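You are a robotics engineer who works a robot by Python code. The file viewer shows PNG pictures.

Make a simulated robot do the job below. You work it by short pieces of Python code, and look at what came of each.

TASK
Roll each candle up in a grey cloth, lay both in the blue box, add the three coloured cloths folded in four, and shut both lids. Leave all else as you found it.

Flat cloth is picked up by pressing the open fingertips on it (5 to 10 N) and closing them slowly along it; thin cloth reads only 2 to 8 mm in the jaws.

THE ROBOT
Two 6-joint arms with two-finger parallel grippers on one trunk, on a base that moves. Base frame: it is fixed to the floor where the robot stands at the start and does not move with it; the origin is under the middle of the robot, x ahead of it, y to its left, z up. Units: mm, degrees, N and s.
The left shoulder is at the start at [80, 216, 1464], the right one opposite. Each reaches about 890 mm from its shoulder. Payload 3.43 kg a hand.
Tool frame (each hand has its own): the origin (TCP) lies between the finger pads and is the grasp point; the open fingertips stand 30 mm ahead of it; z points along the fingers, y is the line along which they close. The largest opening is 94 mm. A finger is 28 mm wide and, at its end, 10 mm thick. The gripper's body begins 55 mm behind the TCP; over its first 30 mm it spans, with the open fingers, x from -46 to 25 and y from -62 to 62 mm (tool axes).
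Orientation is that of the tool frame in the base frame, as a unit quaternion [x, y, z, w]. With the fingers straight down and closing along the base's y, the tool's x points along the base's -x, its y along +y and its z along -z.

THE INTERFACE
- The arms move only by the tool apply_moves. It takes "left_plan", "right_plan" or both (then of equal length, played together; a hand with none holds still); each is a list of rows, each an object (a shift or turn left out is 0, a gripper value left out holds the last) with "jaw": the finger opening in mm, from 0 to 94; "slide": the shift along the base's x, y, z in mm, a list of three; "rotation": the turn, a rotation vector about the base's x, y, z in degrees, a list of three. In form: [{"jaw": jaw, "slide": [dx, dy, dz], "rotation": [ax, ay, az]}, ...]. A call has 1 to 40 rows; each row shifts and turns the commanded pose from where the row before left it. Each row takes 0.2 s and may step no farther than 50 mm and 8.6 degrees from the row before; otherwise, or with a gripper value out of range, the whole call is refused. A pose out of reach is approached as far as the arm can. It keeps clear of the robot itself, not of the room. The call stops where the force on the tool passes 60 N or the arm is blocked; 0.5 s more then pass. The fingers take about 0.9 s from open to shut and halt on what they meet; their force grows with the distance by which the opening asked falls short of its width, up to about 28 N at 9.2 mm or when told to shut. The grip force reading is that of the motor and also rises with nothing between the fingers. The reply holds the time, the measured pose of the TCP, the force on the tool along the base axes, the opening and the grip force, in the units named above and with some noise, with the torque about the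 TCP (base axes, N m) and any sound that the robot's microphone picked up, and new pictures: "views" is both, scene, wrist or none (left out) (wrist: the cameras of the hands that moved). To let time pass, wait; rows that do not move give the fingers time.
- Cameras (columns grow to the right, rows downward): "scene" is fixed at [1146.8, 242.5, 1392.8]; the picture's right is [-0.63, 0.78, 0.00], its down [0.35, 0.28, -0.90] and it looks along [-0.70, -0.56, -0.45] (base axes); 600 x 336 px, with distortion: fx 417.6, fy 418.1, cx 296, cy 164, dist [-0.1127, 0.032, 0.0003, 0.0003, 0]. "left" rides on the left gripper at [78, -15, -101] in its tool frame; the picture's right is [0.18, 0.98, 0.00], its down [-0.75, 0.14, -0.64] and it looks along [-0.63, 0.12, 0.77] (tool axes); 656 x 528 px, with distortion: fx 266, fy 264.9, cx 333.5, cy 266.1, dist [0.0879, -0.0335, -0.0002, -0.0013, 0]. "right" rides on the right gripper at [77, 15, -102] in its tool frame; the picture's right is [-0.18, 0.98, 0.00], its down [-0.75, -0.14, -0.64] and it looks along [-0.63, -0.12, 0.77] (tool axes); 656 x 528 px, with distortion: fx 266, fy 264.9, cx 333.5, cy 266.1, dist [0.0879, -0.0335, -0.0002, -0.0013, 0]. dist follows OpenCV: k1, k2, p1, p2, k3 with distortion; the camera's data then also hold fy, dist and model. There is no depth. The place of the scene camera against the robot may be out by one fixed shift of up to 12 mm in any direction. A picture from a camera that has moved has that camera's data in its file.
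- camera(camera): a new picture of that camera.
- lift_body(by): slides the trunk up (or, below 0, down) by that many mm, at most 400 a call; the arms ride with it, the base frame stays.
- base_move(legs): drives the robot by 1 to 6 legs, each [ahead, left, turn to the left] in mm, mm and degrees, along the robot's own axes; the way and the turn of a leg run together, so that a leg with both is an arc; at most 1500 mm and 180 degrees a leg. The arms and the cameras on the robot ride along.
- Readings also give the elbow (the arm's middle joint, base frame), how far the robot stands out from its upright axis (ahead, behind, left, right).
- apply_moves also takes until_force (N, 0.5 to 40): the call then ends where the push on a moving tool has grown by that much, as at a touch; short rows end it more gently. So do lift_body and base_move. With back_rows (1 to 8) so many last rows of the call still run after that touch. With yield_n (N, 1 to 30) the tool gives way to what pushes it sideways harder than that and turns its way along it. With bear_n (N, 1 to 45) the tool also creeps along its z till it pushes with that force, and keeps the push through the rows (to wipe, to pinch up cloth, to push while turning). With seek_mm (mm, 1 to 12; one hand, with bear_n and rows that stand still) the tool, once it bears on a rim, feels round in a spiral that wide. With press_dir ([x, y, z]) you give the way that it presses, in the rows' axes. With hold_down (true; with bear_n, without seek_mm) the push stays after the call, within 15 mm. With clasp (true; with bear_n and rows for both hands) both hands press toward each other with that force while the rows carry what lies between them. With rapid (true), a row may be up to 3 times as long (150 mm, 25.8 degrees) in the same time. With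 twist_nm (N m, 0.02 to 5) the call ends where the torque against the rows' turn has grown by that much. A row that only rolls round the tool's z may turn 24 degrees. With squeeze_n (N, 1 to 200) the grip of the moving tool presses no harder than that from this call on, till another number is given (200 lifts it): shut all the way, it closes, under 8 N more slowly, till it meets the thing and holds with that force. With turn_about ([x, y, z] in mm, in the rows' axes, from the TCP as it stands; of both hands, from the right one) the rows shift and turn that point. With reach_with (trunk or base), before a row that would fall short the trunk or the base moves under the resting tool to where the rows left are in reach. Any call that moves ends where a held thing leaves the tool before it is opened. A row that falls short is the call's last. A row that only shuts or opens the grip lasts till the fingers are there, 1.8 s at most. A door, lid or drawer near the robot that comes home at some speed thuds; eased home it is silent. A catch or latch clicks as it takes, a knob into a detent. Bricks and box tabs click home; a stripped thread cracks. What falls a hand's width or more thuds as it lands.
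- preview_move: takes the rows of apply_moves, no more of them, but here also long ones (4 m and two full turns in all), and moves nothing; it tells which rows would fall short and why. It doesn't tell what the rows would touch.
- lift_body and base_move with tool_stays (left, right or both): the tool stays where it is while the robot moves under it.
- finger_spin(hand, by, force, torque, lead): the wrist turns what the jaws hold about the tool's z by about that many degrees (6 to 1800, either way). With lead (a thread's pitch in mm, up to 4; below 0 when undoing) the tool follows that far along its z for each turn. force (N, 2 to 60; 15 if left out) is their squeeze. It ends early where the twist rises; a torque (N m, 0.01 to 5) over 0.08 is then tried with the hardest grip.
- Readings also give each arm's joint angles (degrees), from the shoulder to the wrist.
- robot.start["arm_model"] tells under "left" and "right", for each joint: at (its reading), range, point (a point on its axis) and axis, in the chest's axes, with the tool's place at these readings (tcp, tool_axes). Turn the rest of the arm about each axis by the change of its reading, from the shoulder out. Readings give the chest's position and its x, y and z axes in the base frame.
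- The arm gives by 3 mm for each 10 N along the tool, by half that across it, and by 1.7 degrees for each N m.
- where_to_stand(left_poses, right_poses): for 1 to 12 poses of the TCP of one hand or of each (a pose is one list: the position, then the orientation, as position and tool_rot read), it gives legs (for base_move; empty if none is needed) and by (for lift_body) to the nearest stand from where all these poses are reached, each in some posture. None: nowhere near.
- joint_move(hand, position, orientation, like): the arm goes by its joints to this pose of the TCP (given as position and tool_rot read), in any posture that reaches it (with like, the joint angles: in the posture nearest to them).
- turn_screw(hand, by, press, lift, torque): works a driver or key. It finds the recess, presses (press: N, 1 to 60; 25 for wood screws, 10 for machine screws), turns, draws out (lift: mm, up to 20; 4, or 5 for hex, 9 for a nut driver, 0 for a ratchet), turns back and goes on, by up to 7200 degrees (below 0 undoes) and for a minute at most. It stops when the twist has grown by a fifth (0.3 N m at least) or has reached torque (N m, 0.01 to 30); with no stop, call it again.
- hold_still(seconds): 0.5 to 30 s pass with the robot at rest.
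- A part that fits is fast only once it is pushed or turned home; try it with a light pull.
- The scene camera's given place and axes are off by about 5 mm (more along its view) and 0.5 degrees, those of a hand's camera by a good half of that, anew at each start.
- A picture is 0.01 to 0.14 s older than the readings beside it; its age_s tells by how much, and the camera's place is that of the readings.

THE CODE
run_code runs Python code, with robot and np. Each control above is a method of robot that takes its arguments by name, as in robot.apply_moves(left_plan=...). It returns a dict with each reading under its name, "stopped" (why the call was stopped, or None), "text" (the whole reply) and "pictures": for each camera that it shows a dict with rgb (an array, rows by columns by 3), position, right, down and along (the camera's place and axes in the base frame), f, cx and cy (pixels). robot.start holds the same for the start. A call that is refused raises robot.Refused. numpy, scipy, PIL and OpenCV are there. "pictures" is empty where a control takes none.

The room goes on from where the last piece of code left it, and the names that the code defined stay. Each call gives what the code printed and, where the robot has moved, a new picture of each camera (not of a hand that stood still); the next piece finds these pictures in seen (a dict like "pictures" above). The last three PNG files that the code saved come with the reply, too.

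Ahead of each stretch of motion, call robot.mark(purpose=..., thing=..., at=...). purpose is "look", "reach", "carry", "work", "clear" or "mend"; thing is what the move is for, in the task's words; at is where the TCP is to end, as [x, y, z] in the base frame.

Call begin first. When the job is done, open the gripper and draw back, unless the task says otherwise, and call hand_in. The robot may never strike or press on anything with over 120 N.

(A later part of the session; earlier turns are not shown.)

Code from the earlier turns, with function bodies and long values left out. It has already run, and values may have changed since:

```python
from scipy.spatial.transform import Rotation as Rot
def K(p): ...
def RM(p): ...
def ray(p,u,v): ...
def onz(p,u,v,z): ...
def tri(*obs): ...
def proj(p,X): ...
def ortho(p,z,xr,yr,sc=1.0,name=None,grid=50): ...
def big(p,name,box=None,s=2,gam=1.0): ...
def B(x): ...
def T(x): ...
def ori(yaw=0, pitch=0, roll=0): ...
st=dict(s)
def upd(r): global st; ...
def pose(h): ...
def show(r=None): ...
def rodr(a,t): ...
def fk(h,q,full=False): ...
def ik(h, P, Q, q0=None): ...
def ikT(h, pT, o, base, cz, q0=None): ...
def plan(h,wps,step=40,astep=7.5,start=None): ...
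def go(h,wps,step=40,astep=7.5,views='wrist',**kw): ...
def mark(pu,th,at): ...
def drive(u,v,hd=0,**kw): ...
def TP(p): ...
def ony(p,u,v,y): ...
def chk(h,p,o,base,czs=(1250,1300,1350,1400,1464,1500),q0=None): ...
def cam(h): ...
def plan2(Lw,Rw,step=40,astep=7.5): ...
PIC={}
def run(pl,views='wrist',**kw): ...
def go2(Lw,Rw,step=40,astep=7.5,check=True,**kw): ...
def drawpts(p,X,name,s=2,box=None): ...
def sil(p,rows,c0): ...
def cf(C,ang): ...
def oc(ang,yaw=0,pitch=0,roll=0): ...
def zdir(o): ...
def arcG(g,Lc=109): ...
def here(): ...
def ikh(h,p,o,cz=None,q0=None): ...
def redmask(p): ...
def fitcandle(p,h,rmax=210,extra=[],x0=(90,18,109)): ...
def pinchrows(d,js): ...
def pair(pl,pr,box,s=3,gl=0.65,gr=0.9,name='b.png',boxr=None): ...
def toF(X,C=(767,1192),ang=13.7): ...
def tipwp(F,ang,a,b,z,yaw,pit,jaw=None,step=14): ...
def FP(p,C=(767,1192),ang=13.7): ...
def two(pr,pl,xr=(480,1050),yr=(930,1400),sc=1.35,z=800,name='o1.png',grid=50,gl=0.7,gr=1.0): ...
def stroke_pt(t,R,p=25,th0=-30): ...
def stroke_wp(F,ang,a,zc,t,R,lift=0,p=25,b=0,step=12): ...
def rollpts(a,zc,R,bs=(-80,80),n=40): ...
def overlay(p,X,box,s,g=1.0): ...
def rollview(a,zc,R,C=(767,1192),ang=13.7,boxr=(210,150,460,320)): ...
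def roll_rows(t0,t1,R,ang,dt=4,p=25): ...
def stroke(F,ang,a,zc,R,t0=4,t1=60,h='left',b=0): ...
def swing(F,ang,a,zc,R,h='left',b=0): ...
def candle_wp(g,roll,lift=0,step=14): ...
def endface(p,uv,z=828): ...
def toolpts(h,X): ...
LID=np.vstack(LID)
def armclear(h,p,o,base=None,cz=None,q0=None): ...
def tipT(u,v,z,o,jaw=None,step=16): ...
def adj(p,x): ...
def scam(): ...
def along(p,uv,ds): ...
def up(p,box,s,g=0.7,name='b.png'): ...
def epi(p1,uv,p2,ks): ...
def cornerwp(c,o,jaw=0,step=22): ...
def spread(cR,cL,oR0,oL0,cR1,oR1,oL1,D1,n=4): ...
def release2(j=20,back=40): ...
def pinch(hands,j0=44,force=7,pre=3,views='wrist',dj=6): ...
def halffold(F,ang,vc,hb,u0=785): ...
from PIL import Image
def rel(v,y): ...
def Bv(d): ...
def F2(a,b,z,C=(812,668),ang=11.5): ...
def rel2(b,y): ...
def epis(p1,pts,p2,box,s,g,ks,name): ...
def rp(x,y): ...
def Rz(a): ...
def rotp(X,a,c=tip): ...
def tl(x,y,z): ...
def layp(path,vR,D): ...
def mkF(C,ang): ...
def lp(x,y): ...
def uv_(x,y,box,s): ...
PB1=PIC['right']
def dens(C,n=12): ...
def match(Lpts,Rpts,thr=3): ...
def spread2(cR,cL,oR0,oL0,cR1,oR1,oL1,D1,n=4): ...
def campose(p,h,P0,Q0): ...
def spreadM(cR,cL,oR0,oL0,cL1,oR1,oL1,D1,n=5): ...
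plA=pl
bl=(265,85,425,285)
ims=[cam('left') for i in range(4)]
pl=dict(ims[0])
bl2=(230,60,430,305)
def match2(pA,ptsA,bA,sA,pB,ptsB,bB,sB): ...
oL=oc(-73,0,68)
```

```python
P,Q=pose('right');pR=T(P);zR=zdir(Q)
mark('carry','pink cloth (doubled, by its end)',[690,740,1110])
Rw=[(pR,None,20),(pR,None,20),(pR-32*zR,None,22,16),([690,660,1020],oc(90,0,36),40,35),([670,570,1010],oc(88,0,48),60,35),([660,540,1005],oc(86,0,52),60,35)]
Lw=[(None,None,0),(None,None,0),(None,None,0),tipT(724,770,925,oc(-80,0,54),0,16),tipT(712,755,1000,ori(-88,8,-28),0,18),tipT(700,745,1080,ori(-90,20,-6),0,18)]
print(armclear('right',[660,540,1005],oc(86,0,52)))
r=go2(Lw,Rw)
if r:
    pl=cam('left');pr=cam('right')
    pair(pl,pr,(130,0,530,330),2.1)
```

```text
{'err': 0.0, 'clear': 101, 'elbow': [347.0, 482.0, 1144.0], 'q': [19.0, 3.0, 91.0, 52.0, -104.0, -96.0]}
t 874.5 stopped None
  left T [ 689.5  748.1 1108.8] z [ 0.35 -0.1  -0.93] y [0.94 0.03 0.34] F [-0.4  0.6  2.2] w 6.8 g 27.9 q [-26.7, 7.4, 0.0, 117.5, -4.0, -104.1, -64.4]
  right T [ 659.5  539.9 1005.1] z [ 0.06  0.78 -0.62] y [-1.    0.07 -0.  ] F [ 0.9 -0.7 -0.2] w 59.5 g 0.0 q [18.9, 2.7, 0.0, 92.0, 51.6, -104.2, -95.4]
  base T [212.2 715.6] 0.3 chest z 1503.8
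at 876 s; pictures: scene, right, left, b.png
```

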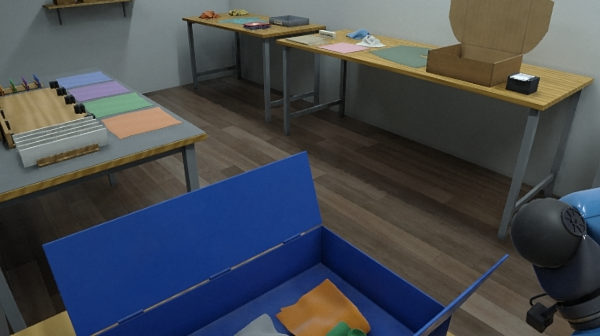

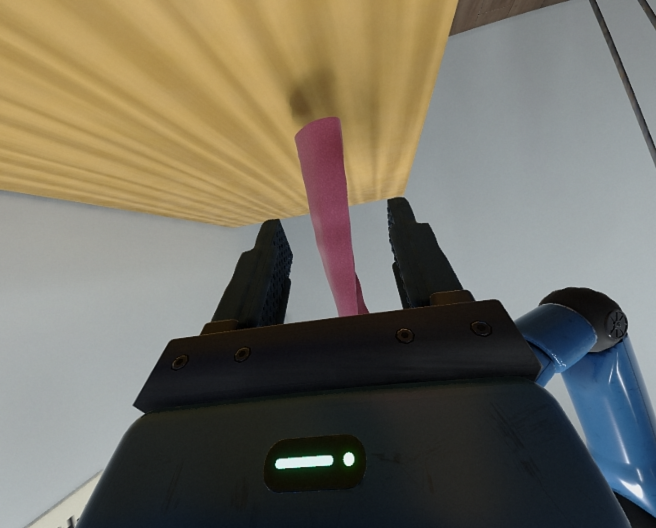

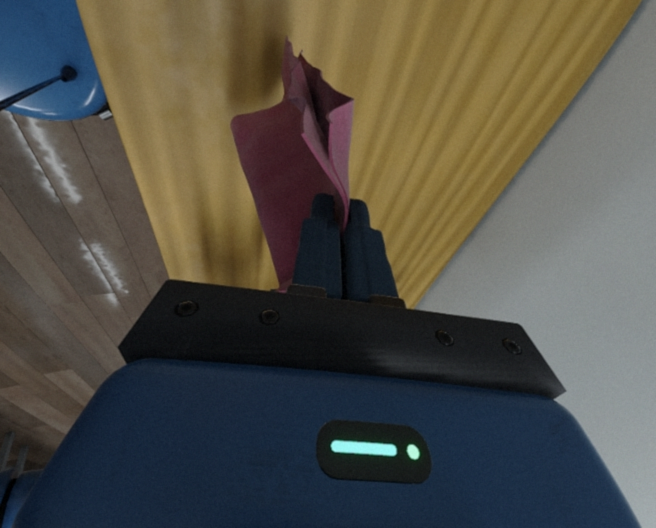

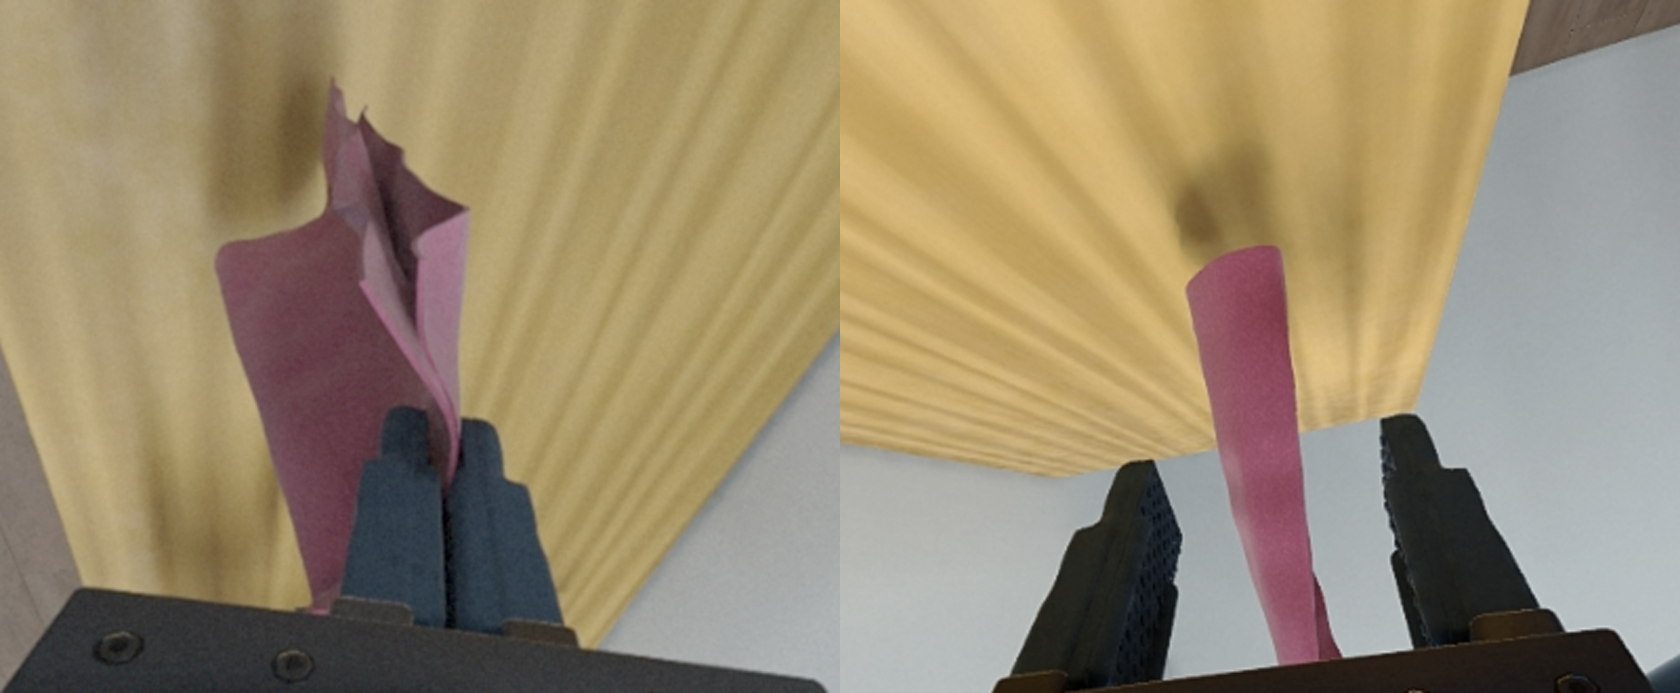

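```python
for nm,(x,y,z) in dict(farR=(12,69,898),farL=(217,254,898),nearL=(548,118,898),lidnear=(630,270,1046),hingeL=(551,119,900)).items(): print(nm,onz(PB1,x,y,z).round())
ps=scam()
for nm,(x,y,z) in dict(nearR=(322,226,898),lidRn=(306,151,1046),lidRf=(43,245,1046),lidLn=(509,256,1046),orange1=(328,279,812),orange2=(276,316,812),orange3=(370,328,815)).items(): print(nm,onz(ps,x,y,z).round())
print(LID.shape,LID.min(0),LID.max(0))
pl=cam('left');pr=cam('right')
print('bottom',tri((pl,232,120),(pr,341,120)), tri((pl,288,37),(pr,318,118)))
for V in (120,60,0):
    print('V',V)
    for p_,o_ in [([540,V+216,1170],ori(-90,34,0)),([690,170,1165],ori(-40,22,0)),([712,165,1085],ori(0,14,0)),([712,40,950],ori(0,0,-15)),([712,165,860],ori(0,0,-38))]:
        for cz in ((1503,) if p_[2]>1000 else (1503,1430)):
            print('  ',p_,cz,armclear('left',p_,o_,(200,V),cz,q0=np.array([-20,10,0,90,0,-90,-20.])))
```

```text
farR [1074.  -23.  898.]
farL [1077.  280.  898.]
nearL [600. 284. 898.]
lidnear [ 601.  334. 1046.]
hingeL [598. 286. 900.]
nearR [595. -25. 898.]
lidRn [ 592.  -79. 1046.]
lidRf [1068.  -87. 1046.]
lidLn [ 602.  337. 1046.]
orange1 [627.  29. 812.]
orange2 [766.  39. 812.]
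orange3 [660. 170. 815.]
(104, 3) [599. -87. 900.] [1077.  324. 1048.]
bottom (array([664. , 711. , 857.9]), [2.8, 2.8]) (array([714.6, 784.9, 814.1]), [16.6, 16.6])
V 120
   [540, 336, 1170] 1503 {'err': 48.5, 'clear': 226, 'elbow': [181.0, 336.0, 1152.0], 'q': [0.0, -22.0, 147.0, 0.0, -93.0, -90.0]}
   [690, 170, 1165] 1503 {'err': 0.0, 'clear': 218, 'elbow': [387.0, 282.0, 1159.0], 'q': [-26.0, 13.0, 121.0, -10.0, -114.0, -20.0]}
   [712, 165, 1085] 1503 {'err': 0.0, 'clear': 190, 'elbow': [393.0, 285.0, 1161.0], 'q': [-24.0, 14.0, 105.0, -6.0, -106.0, 22.0]}
   [712, 40, 950] 1503 {'err': 0.0, 'clear': 165, 'elbow': [435.0, 248.0, 1186.0], 'q': [-29.0, 24.0, 66.0, 13.0, -83.0, 28.0]}
   [712, 40, 950] 1430 {'err': 0.0, 'clear': 155, 'elbow': [435.0, 249.0, 1112.0], 'q': [-29.0, 23.0, 80.0, 13.0, -95.0, 31.0]}
   [712, 165, 860] 1503 {'err': 0.0, 'clear': 26, 'elbow': [432.0, 320.0, 1173.0], 'q': [-6.0, 19.0, 50.0, 41.0, -70.0, -9.0]}
   [712, 165, 860] 1430 {'err': 0.0, 'clear': 18, 'elbow': [401.0, 323.0, 1087.0], 'q': [-6.0, 14.0, 71.0, 38.0, -82.0, 2.0]}
V 60
   [540, 276, 1170] 1503 {'err': 48.5, 'clear': 230, 'elbow': [181.0, 276.0, 1152.0], 'q': [0.0, -22.0, 147.0, 0.0, -93.0, -90.0]}
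   [690, 170, 1165] 1503 {'err': 0.0, 'clear': 229, 'elbow': [377.0, 245.0, 1153.0], 'q': [-18.0, 10.0, 125.0, -7.0, -114.0, -27.0]}
   [712, 165, 1085] 1503 {'err': 0.0, 'clear': 203, 'elbow': [382.0, 246.0, 1155.0], 'q': [-16.0, 11.0, 109.0, -4.0, -107.0, 14.0]}
   [712, 40, 950] 1503 {'err': 0.0, 'clear': 165, 'elbow': [419.0, 217.0, 1172.0], 'q': [-23.0, 19.0, 74.0, 14.0, -87.0, 23.0]}
   [712, 40, 950] 1430 {'err': 0.0, 'clear': 165, 'elbow': [421.0, 216.0, 1100.0], 'q': [-23.0, 19.0, 86.0, 14.0, -99.0, 26.0]}
   [712, 165, 860] 1503 {'err': 0.0, 'clear': 36, 'elbow': [430.0, 281.0, 1171.0], 'q': [2.0, 18.0, 50.0, 40.0, -75.0, -15.0]}
   [712, 165, 860] 1430 {'err': 0.0, 'clear': 30, 'elbow': [399.0, 280.0, 1086.0], 'q': [2.0, 13.0, 72.0, 38.0, -87.0, -5.0]}
V 0
   [540, 216, 1170] 1503 {'err': 48.5, 'clear': 250, 'elbow': [181.0, 216.0, 1152.0], 'q': [0.0, -22.0, 147.0, 0.0, -93.0, -90.0]}
   [690, 170, 1165] 1503 {'err': 0.0, 'clear': 243, 'elbow': [370.0, 203.0, 1150.0], 'q': [-8.0, 9.0, 128.0, -3.0, -115.0, -34.0]}
   [712, 165, 1085] 1503 {'err': 0.0, 'clear': 219, 'elbow': [374.0, 203.0, 1152.0], 'q': [-8.0, 9.0, 112.0, -2.0, -107.0, 7.0]}
   [712, 40, 950] 1503 {'err': 0.0, 'clear': 166, 'elbow': [405.0, 180.0, 1163.0], 'q': [-16.0, 15.0, 79.0, 14.0, -90.0, 16.0]}
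   [712, 40, 950] 1430 {'err': 0.0, 'clear': 165, 'elbow': [410.0, 179.0, 1092.0], 'q': [-16.0, 16.0, 91.0, 15.0, -102.0, 20.0]}
   [712, 165, 860] 1503 {'err': 0.0, 'clear': 40, 'elbow': [436.0, 243.0, 1175.0], 'q': [10.0, 20.0, 48.0, 38.0, -79.0, -21.0]}
   [712, 165, 860] 1430 {'err': 0.0, 'clear': 41, 'elbow': [404.0, 237.0, 1088.0], 'q': [10.0, 14.0, 70.0, 37.0, -92.0, -11.0]}
at 876 s; pictures: none, as the robot has not moved
```

```python
LID0=LID.copy();LID=LID0+np.array([-2,10,0])
mark('carry','pink cloth (doubled) to the blue box',[700,160,1172])
r=go2([([712,816,1172],ori(-90,24,0),0,20)],[([525,560,1020],ori(50,28,0),60,30)],views='none')
if r:
    def legto(pts):
        b=st['robot x, y, heading'];Rh=Rot.from_euler('z',-b[2],degrees=True);cur=np.array([b[0],b[1],0]);legs=[]
        for u,v in pts:
            n=B([u,v,0]);d=Rh.apply(n-cur);legs.append([float(d[0]),float(d[1]),0.0]);cur=n
        return legs
    legs=legto([(5,300),(5,60)]);print(legs)
    r=upd(robot.base_move(legs=legs));show(r)
    pl=cam('left');pr=cam('right')
    pair(pl,pr,(0,0,656,400),1.3)
```

```text
t 878.4 stopped None
  left T [ 712.1  816.2 1172. ] z [ 0.4   0.   -0.92] y [ 0.92 -0.    0.4 ] F [-1.2  0.8 -0.2] w 6.8 g 27.7 q [-19.0, 11.8, 0.0, 124.4, -8.3, -113.3, -76.2]
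  right T [ 525.   560.2 1020.6] z [ 0.47  0.01 -0.88] y [-0.68  0.64 -0.36] F [-0.2 -1.2  1.8] w 59.5 g 0.0 q [-23.9, -34.0, 0.0, 134.0, -11.2, -74.0, -25.4]
  base T [212.2 715.6] 0.3 chest z 1503.8
[[-209.36774414599134, -414.50791911342924, 0.0], [-1.2566313195407088, -239.99671013938243, 0.0]]
t 884.6 stopped None
  left T [ 495.8  154.8 1171.4] z [ 0.4  -0.   -0.92] y [ 0.92 -0.01  0.4 ] F [-1.5  0.6  0.7] w 6.8 g 27.9 q [-19.1, 11.7, 0.0, 124.4, -8.3, -113.2, -76.1]
  right T [ 307.9 -100.3 1020.6] z [ 0.47  0.01 -0.88] y [-0.68  0.64 -0.36] F [ 0.4 -1.4  1.2] w 59.5 g 0.0 q [-23.7, -34.0, 0.0, 134.0, -11.1, -74.0, -25.5]
  base T [-4.  54.5] -0.1 chest z 1503.8
at 887 s; pictures: scene, right, left, b.png
```

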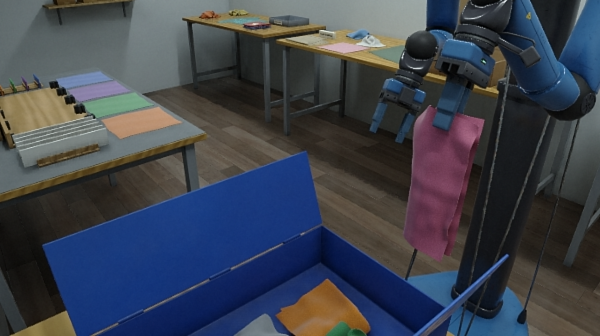

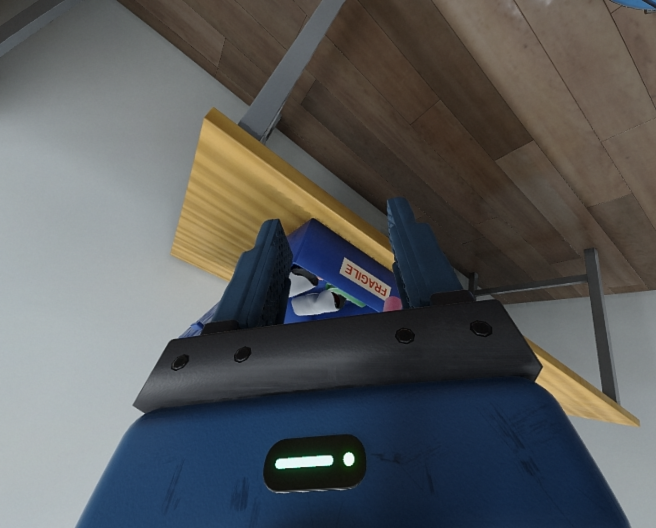

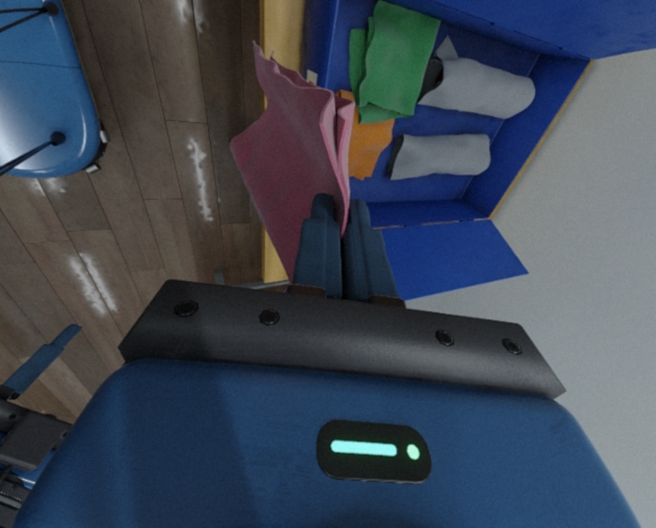

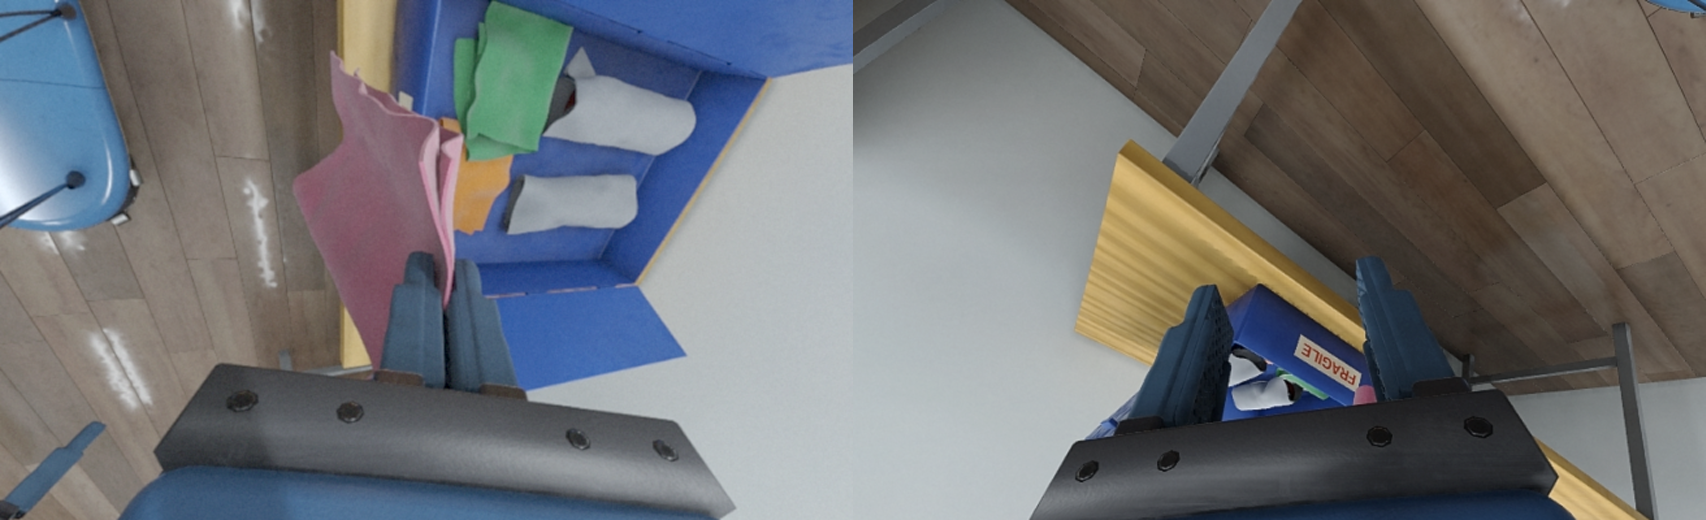

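```python
ps=scam();pl=cam('left')
big(ps,'s.png',(380,80,520,290),5,0.8)
for a in [(255,42),(272,55),(231,143)]:
    for b in [(441,259),(449,255),(405,236),(412,246)]:
        X,e=tri((pl,*a),(ps,*b))
        if e[0]<9: print(a,b,X.round(),e)
P,Q=pose('left');print(T(P)+30*zdir(Q))
```

```text
(255, 42) (441, 259) [517. 207. 912.] [4.3, 4.3]
(255, 42) (449, 255) [513. 212. 924.] [0.8, 0.8]
(272, 55) (441, 259) [529. 206. 921.] [1.8, 1.8]
(272, 55) (449, 255) [525. 212. 934.] [6.5, 6.5]
(231, 143) (405, 236) [490. 108. 894.] [3.3, 3.3]
(231, 143) (412, 246) [488. 114. 880.] [7.6, 7.6]
[ 507.91542319  154.7152331  1143.9472566 ]
at 887 s; pictures: s.png
```

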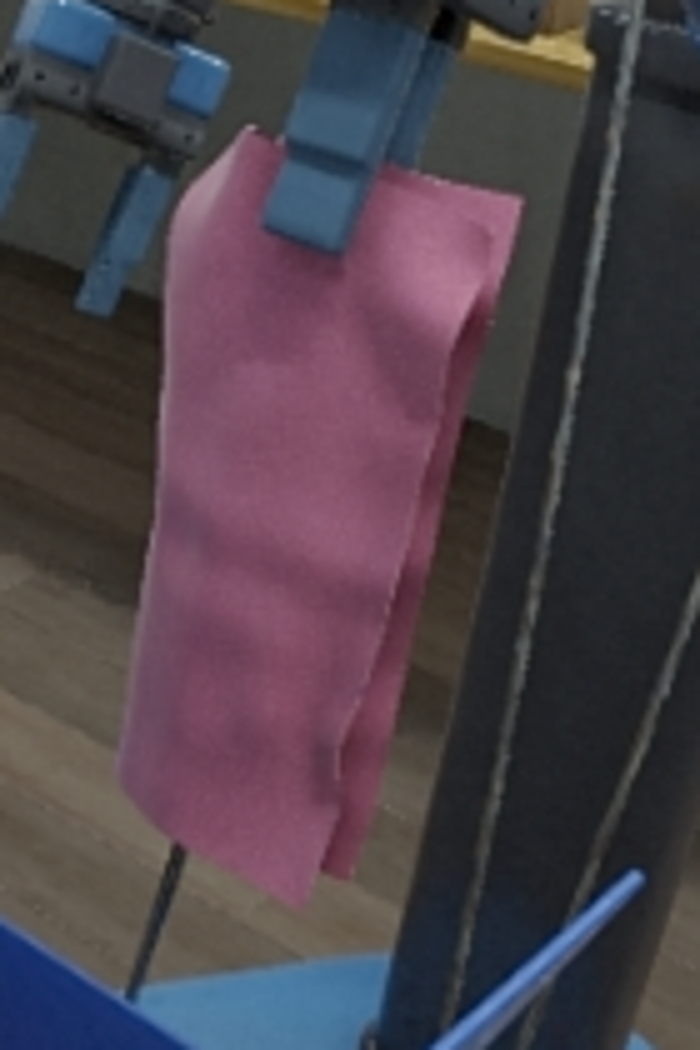

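```python
mark('carry','pink cloth into the blue box',[708,146,1105])
r=go2([([496,152,1190],ori(-90,28,0),0,20)],None,views='none')
if r:
    r=drive(205,60)
    r=go2([tipT(712,150,1130,ori(-55,21,0),0,20),tipT(712,148,1085,ori(0,9,0),0,20)],[([525,-60,1030],ori(35,30,0),60,30)],astep=6)
    ps=scam();pl=cam('left')
    big(ps,'s.png',(230,90,480,336),4,0.8)
```

```text
t 887.3 stopped None
  left T [ 495.5  150.1 1190.3] z [ 0.47  0.   -0.88] y [0.88 0.   0.47] F [-1.5 -0.3 -0.2] w 6.8 g 27.9 q [-20.2, 11.4, 0.0, 127.6, -10.2, -112.0, -75.7]
  right T [ 307.7 -102.4 1020.3] z [ 0.47  0.01 -0.88] y [-0.68  0.64 -0.36] F [ 0.6 -0.6  0.5] w 59.5 g 0.1 q [-23.7, -34.0, 0.0, 134.0, -11.1, -74.0, -25.6]
  base T [-4.  54.5] -0.1 chest z 1503.8
t 889.8 stopped None
  left T [ 703.3  159.6 1189. ] z [ 0.47  0.01 -0.88] y [0.88 0.01 0.47] F [-0.6 -0.   0.9] w 6.8 g 28.2 q [-20.2, 11.5, 0.0, 127.5, -10.1, -112.2, -75.9]
  right T [ 516.6  -93.7 1019.5] z [ 0.47  0.01 -0.88] y [-0.68  0.64 -0.36] F [-0.4 -0.7  2.1] w 59.5 g 0.0 q [-23.7, -34.0, 0.0, 134.0, -11.1, -74.0, -25.6]
  base T [198.8  61.4] 0.5 chest z 1503.8
PREVIEW: left hand would fall short: row 12, 16 (row 12: joint 5 at its end (1 is at the shoulder); short by 0.0 mm and 3.0 degrees; no clear posture reaches the last pose from here; it does with the base 0.0 mm ahead and 100.0 to the left; it does with the tool turned by [-15.0, 3.0, -2.0] degrees about the base axes; with reach_with the robot looks for a place from which the rows are in reach)
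at 893 s; pictures: scene, right, left, s.png
```

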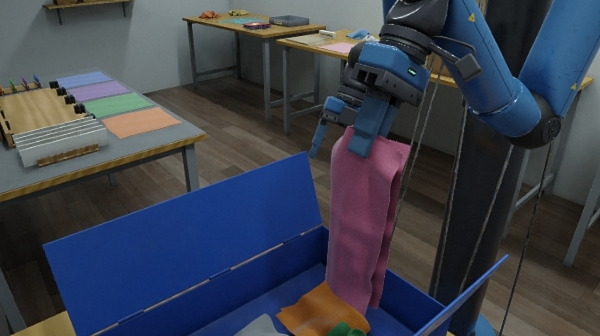

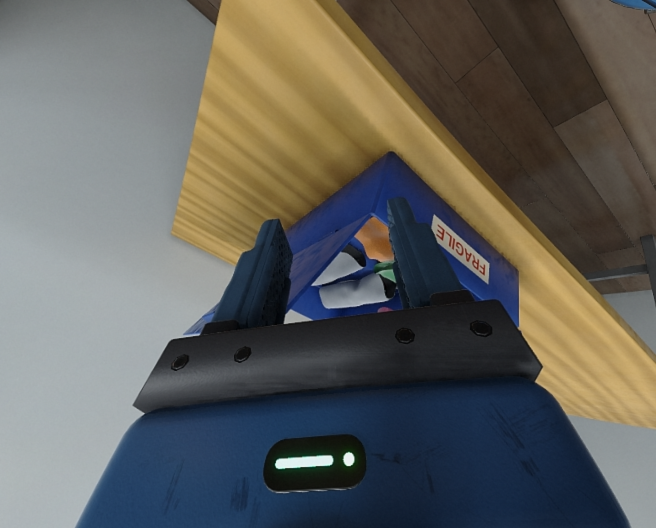

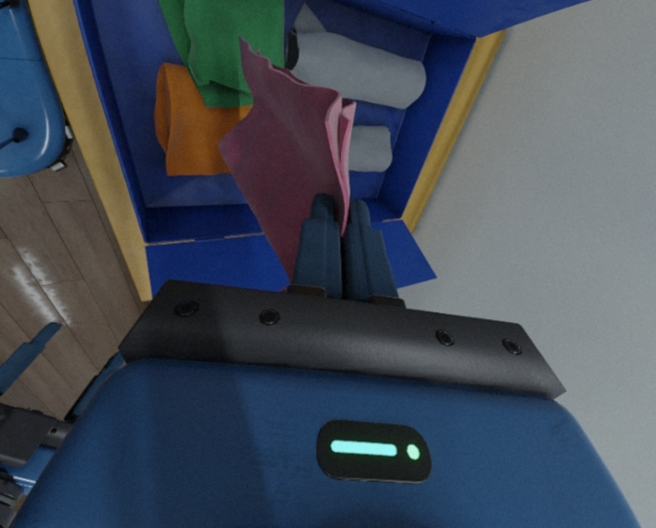

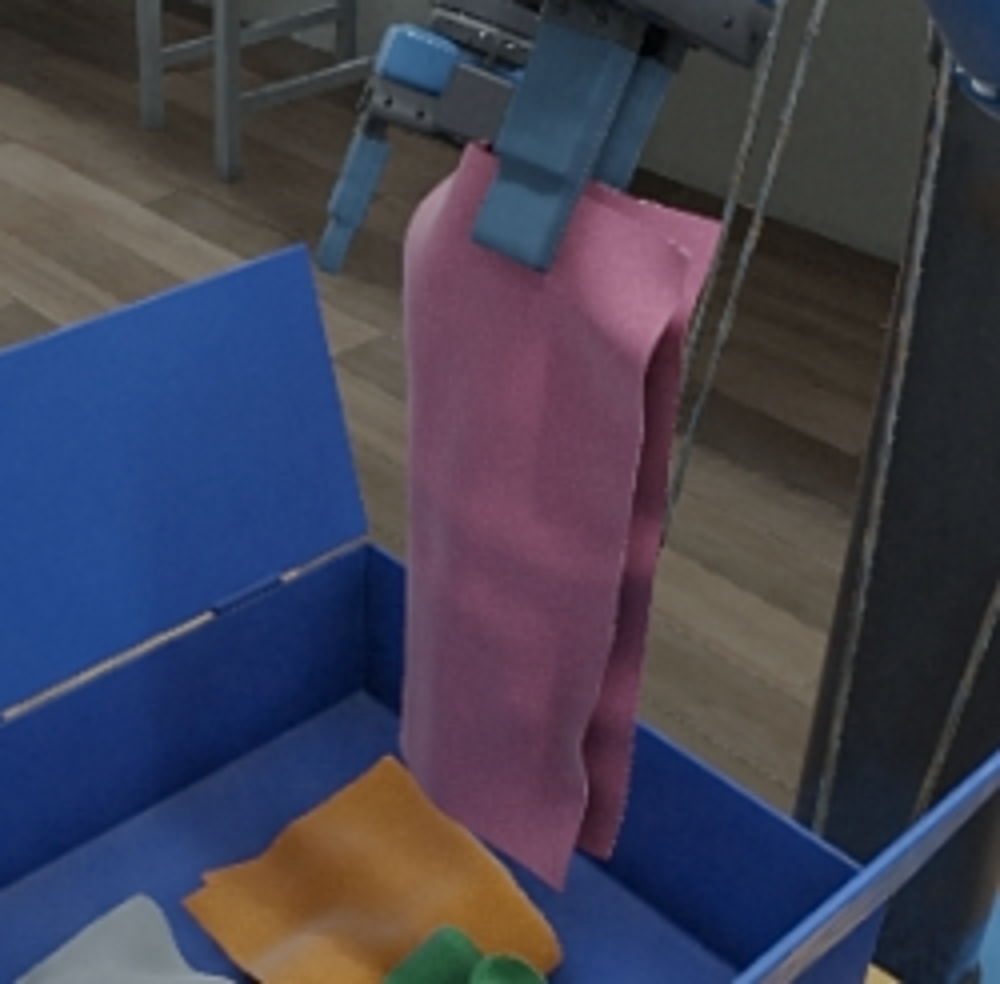

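```python
r=go2([tipT(712,150,1128,ori(-55,20,-8),0,20),tipT(712,146,1082,ori(0,8,-15),0,20)],None,astep=6)
if r:
    ps=scam();pl=cam('left')
    big(ps,'s.png',(230,90,480,336),4,0.8);big(pl,'l.png',(150,0,520,320),3,0.6)
```

```text
t 896.3 stopped None
  left T [ 704.7  154.3 1112.4] z [ 0.14 -0.25 -0.96] y [ 0.    0.97 -0.26] F [-1.  -0.4  0.9] w 6.6 g 27.8 q [-10.4, 13.4, 0.0, 111.1, 14.1, -113.2, 17.9]
  right T [ 513.9  -93.4 1020.3] z [ 0.47  0.01 -0.88] y [-0.68  0.64 -0.36] F [ 0.7 -2.1  1.2] w 59.5 g 0.0 q [-23.7, -34.0, 0.0, 134.0, -11.1, -74.0, -25.6]
  base T [198.4  61.4] 0.5 chest z 1503.8
at 898 s; pictures: scene, left, s.png, l.png
```

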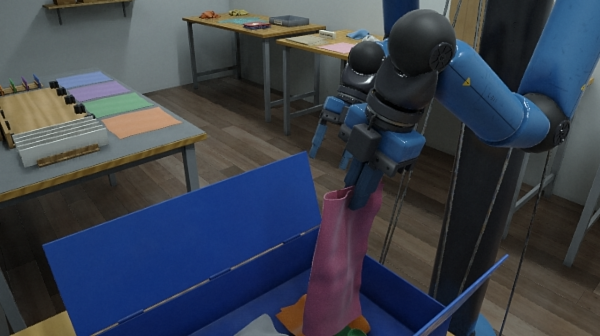

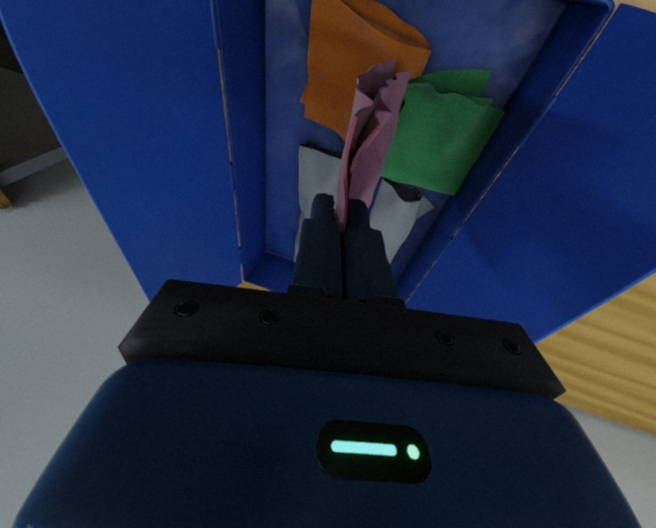

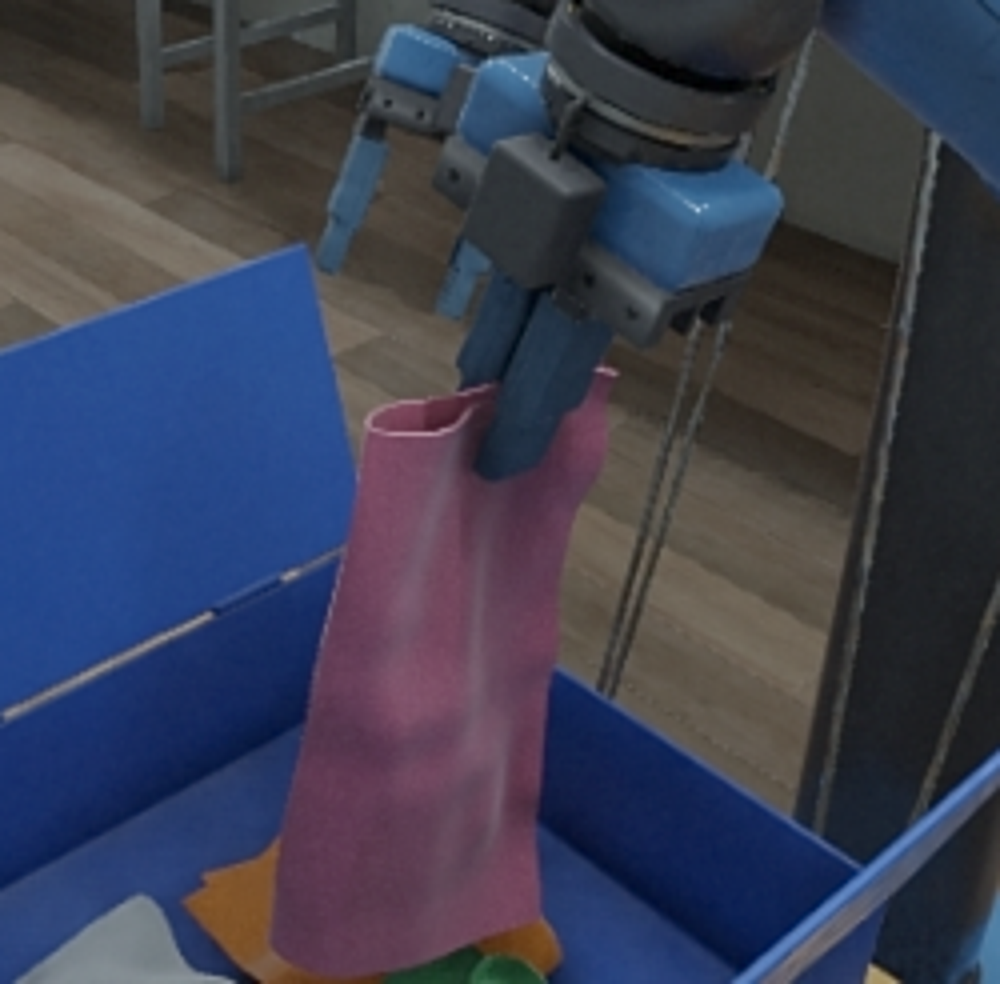

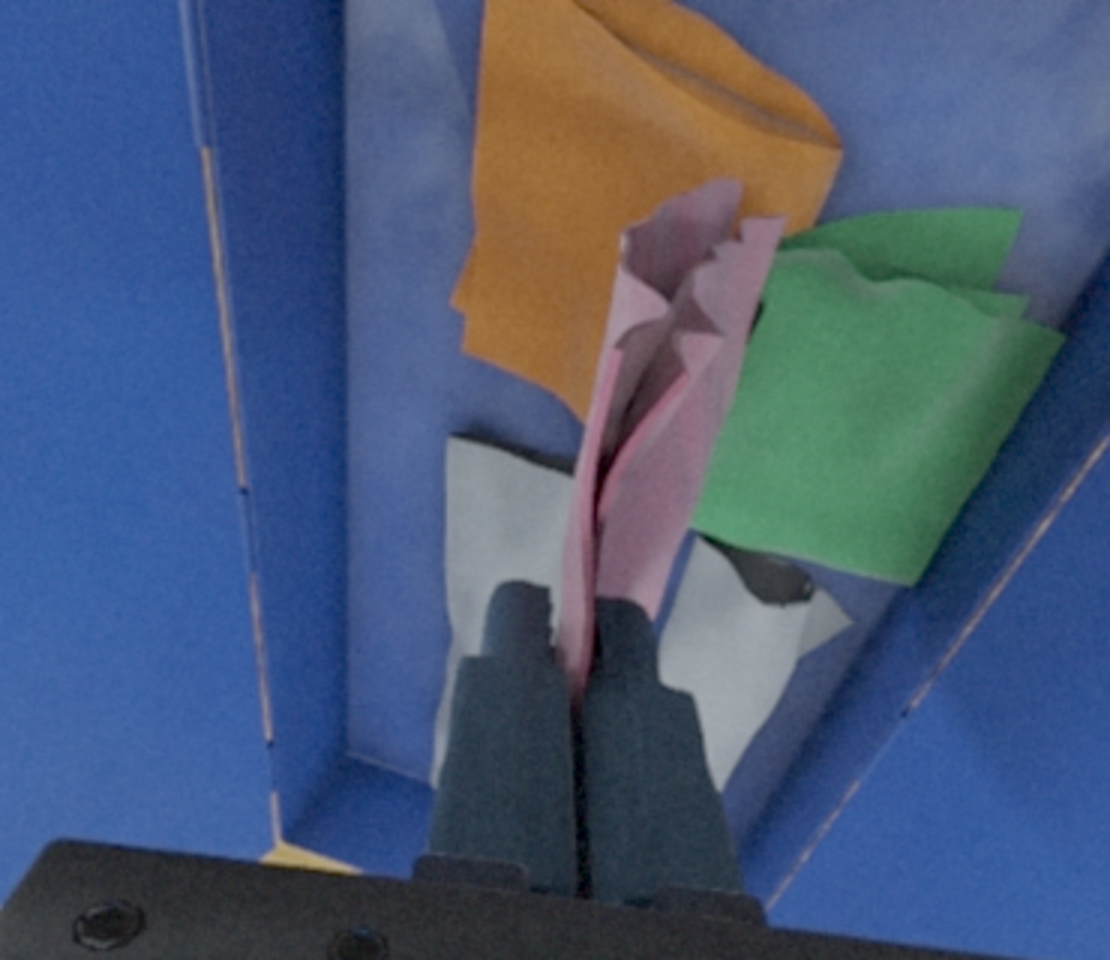

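```python
mark('work','pink cloth (fold in four in the box)',[705,17,962])
W=[(708,141,1055,5,-14),(706,124,1030,3,-12),(705,94,1004,1,-11),(705,57,974,0,-10),(705,24,945,0,-10),(705,12,932,0,-10)]
r=go2([tipT(u,v,z,ori(0,p,ro),0,13) for u,v,z,p,ro in W],None)
if r:
    ps=scam();pl=cam('left')
    big(ps,'s.png',(210,170,440,336),4.5,0.8);big(pl,'l.png',(180,0,620,320),2.8,0.6)
```

```text
t 903.0 stopped None
  left T [704.9  16.7 961.2] z [ 0.01 -0.18 -0.98] y [ 0.    0.98 -0.18] F [-0.1 -0.1  1.5] w 6.6 g 28.2 q [-28.1, 20.0, 0.0, 74.3, 9.0, -89.2, 27.8]
  right T [ 514.1  -93.7 1020.2] z [ 0.47  0.01 -0.88] y [-0.68  0.64 -0.36] F [ 0.8 -2.2  1.3] w 59.5 g 0.1 q [-23.7, -34.0, 0.0, 134.0, -11.1, -74.0, -25.6]
  base T [198.4  61.4] 0.5 chest z 1503.8
at 903 s; pictures: scene, left, s.png, l.png
```

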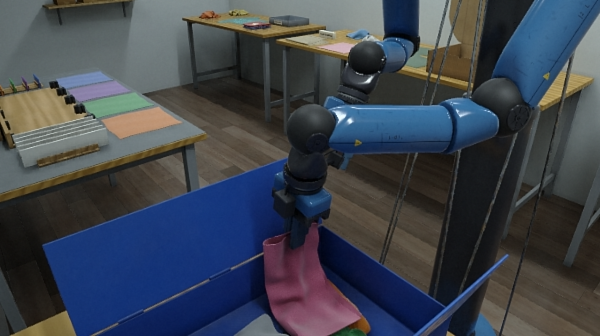

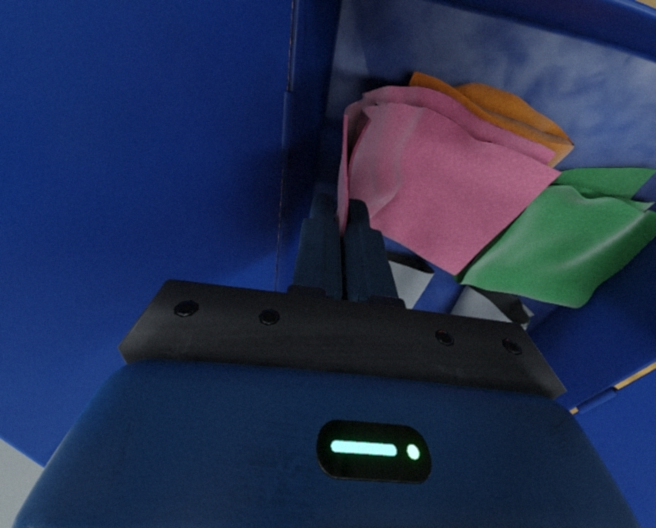

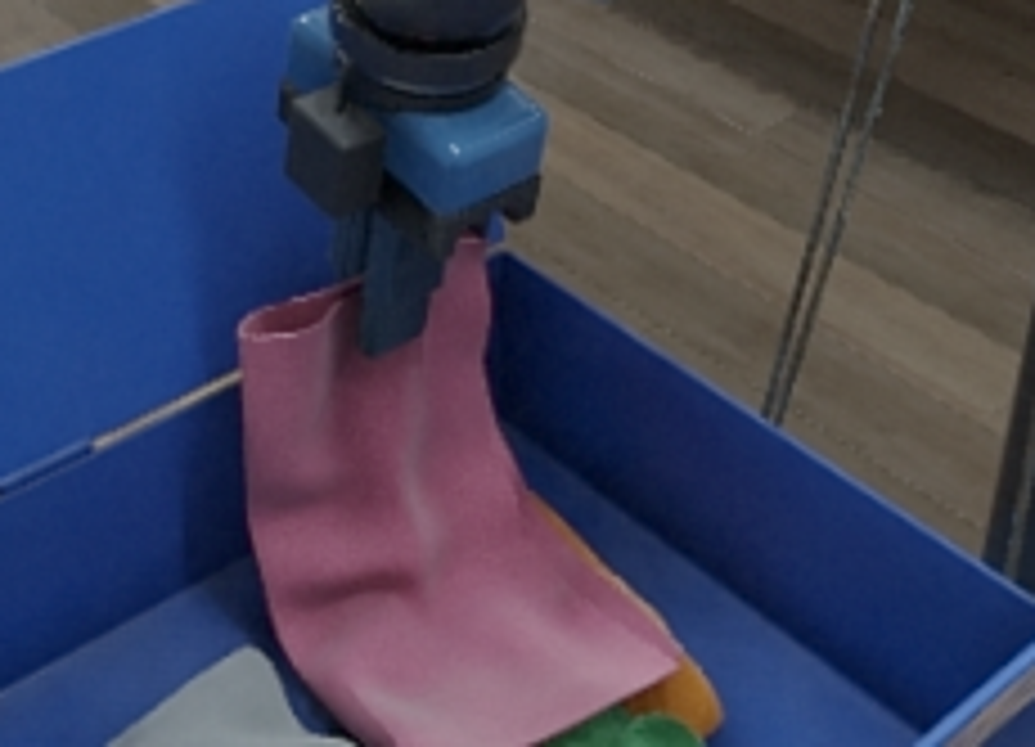

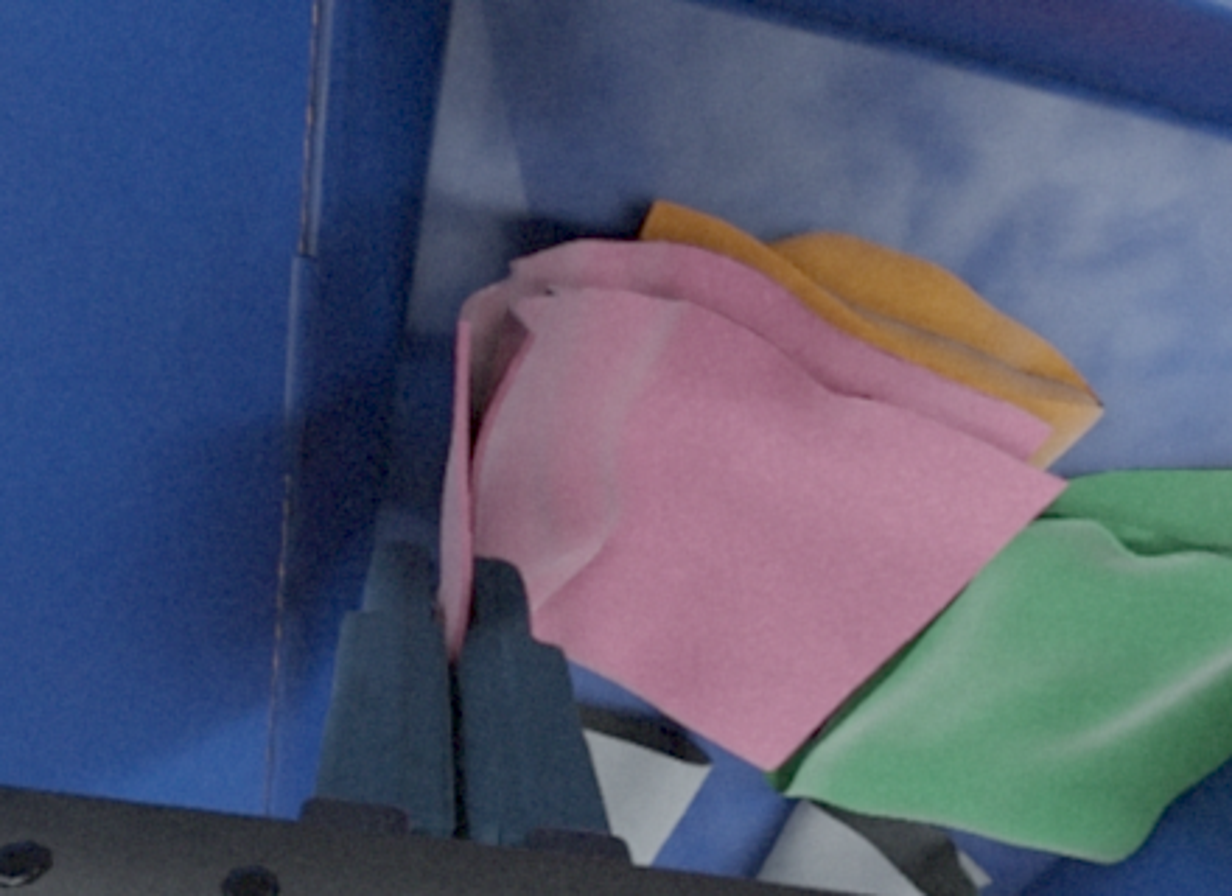

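```python
print(tri((pl,561,173),(ps,361.3,316.2)))
for nm,(x,y,z) in dict(nearTop=(561,173,838),nearLow=(555,153,828),far=(456,275,835),farmid=(385,237,828),nearmid=(410,87,828)).items(): print(nm,onz(pl,x,y,z).round())
im=ortho(pl,832,(600,860),(-30,280),3.2,None,20)
Image.fromarray((255*(im/255.)**0.7).astype(np.uint8)).save('o1.png')
```

```text
(array([673. , 156.9, 842.6]), [1.6, 1.6])
nearTop [675. 159. 838.]
nearLow [665. 152. 828.]
far [787. 138. 835.]
farmid [768.  58. 828.]
nearmid [646.  36. 828.]
at 903 s; pictures: o1.png
```

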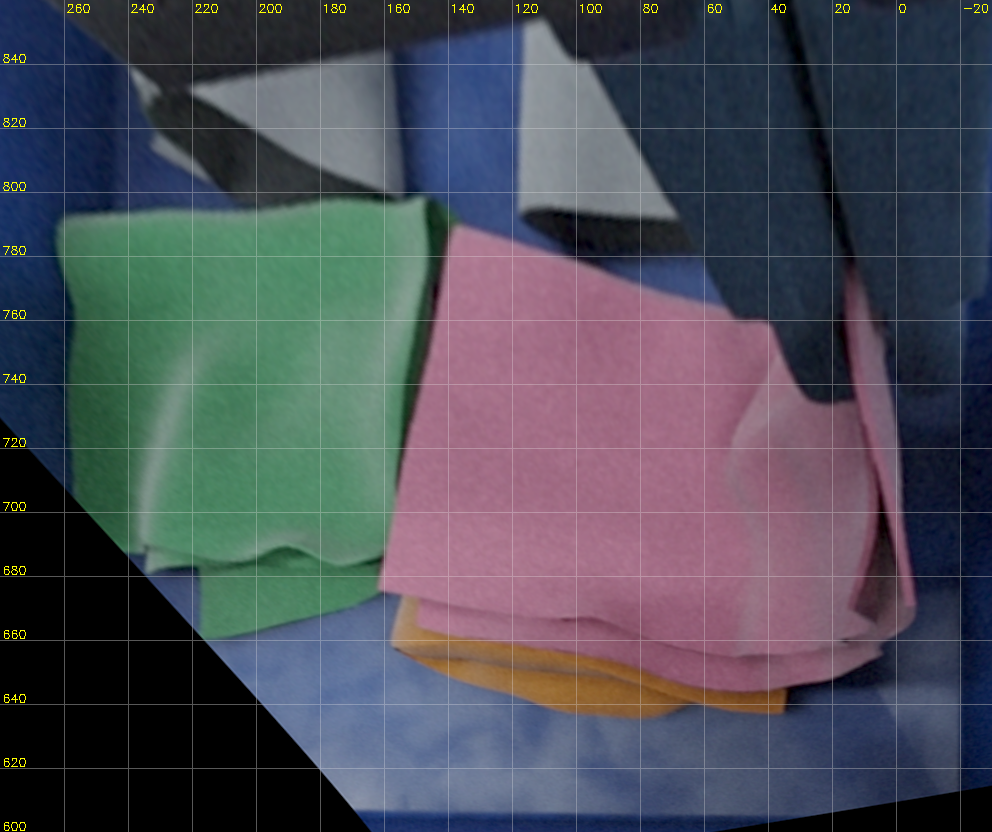

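```python
W=[(706,35,929,-14,-3),(712,66,916,-19,-6),(718,94,896,-24,-8),(722,113,870,-29,-10),(725,124,849,-33,-10)]
Lw=[tipT(u,v,z,oc(a,0,0,ro),0,11) for u,v,z,ro,a in W]
print(armclear('left',Lw[-1][0],Lw[-1][1],q0=np.array(st['left_joint angles'],float)))
mark('work','pink cloth (fold in four in the box)',Lw[-1][0])
r=go2(Lw,None)
if r:
    ps=scam();pl=cam('left')
    big(ps,'s.png',(210,170,440,336),4.5,0.8);big(pl,'l.png',(60,0,560,320),2.4,0.6)
```

```text
{'err': 0.0, 'clear': 83, 'elbow': [463.0, 267.0, 1192.0], 'q': [-4.0, 25.0, 44.0, 34.0, -76.0, -17.0]}
t 907.3 stopped None
  left T [727.9 140.4 874.9] z [-0.1  -0.53 -0.84] y [ 0.15  0.83 -0.54] F [-0.7  0.1  1.4] w 6.6 g 28.2 q [-3.7, 24.2, 0.0, 46.4, 33.3, -77.5, -16.2]
  right T [ 513.9  -93.5 1020.3] z [ 0.47  0.01 -0.88] y [-0.68  0.64 -0.36] F [ 0.5 -1.6  1.6] w 59.5 g 0.1 q [-23.7, -34.0, 0.0, 134.0, -11.1, -74.0, -25.6]
  base T [198.4  61.4] 0.5 chest z 1503.8
at 907 s; pictures: scene, left, s.png, l.png
```

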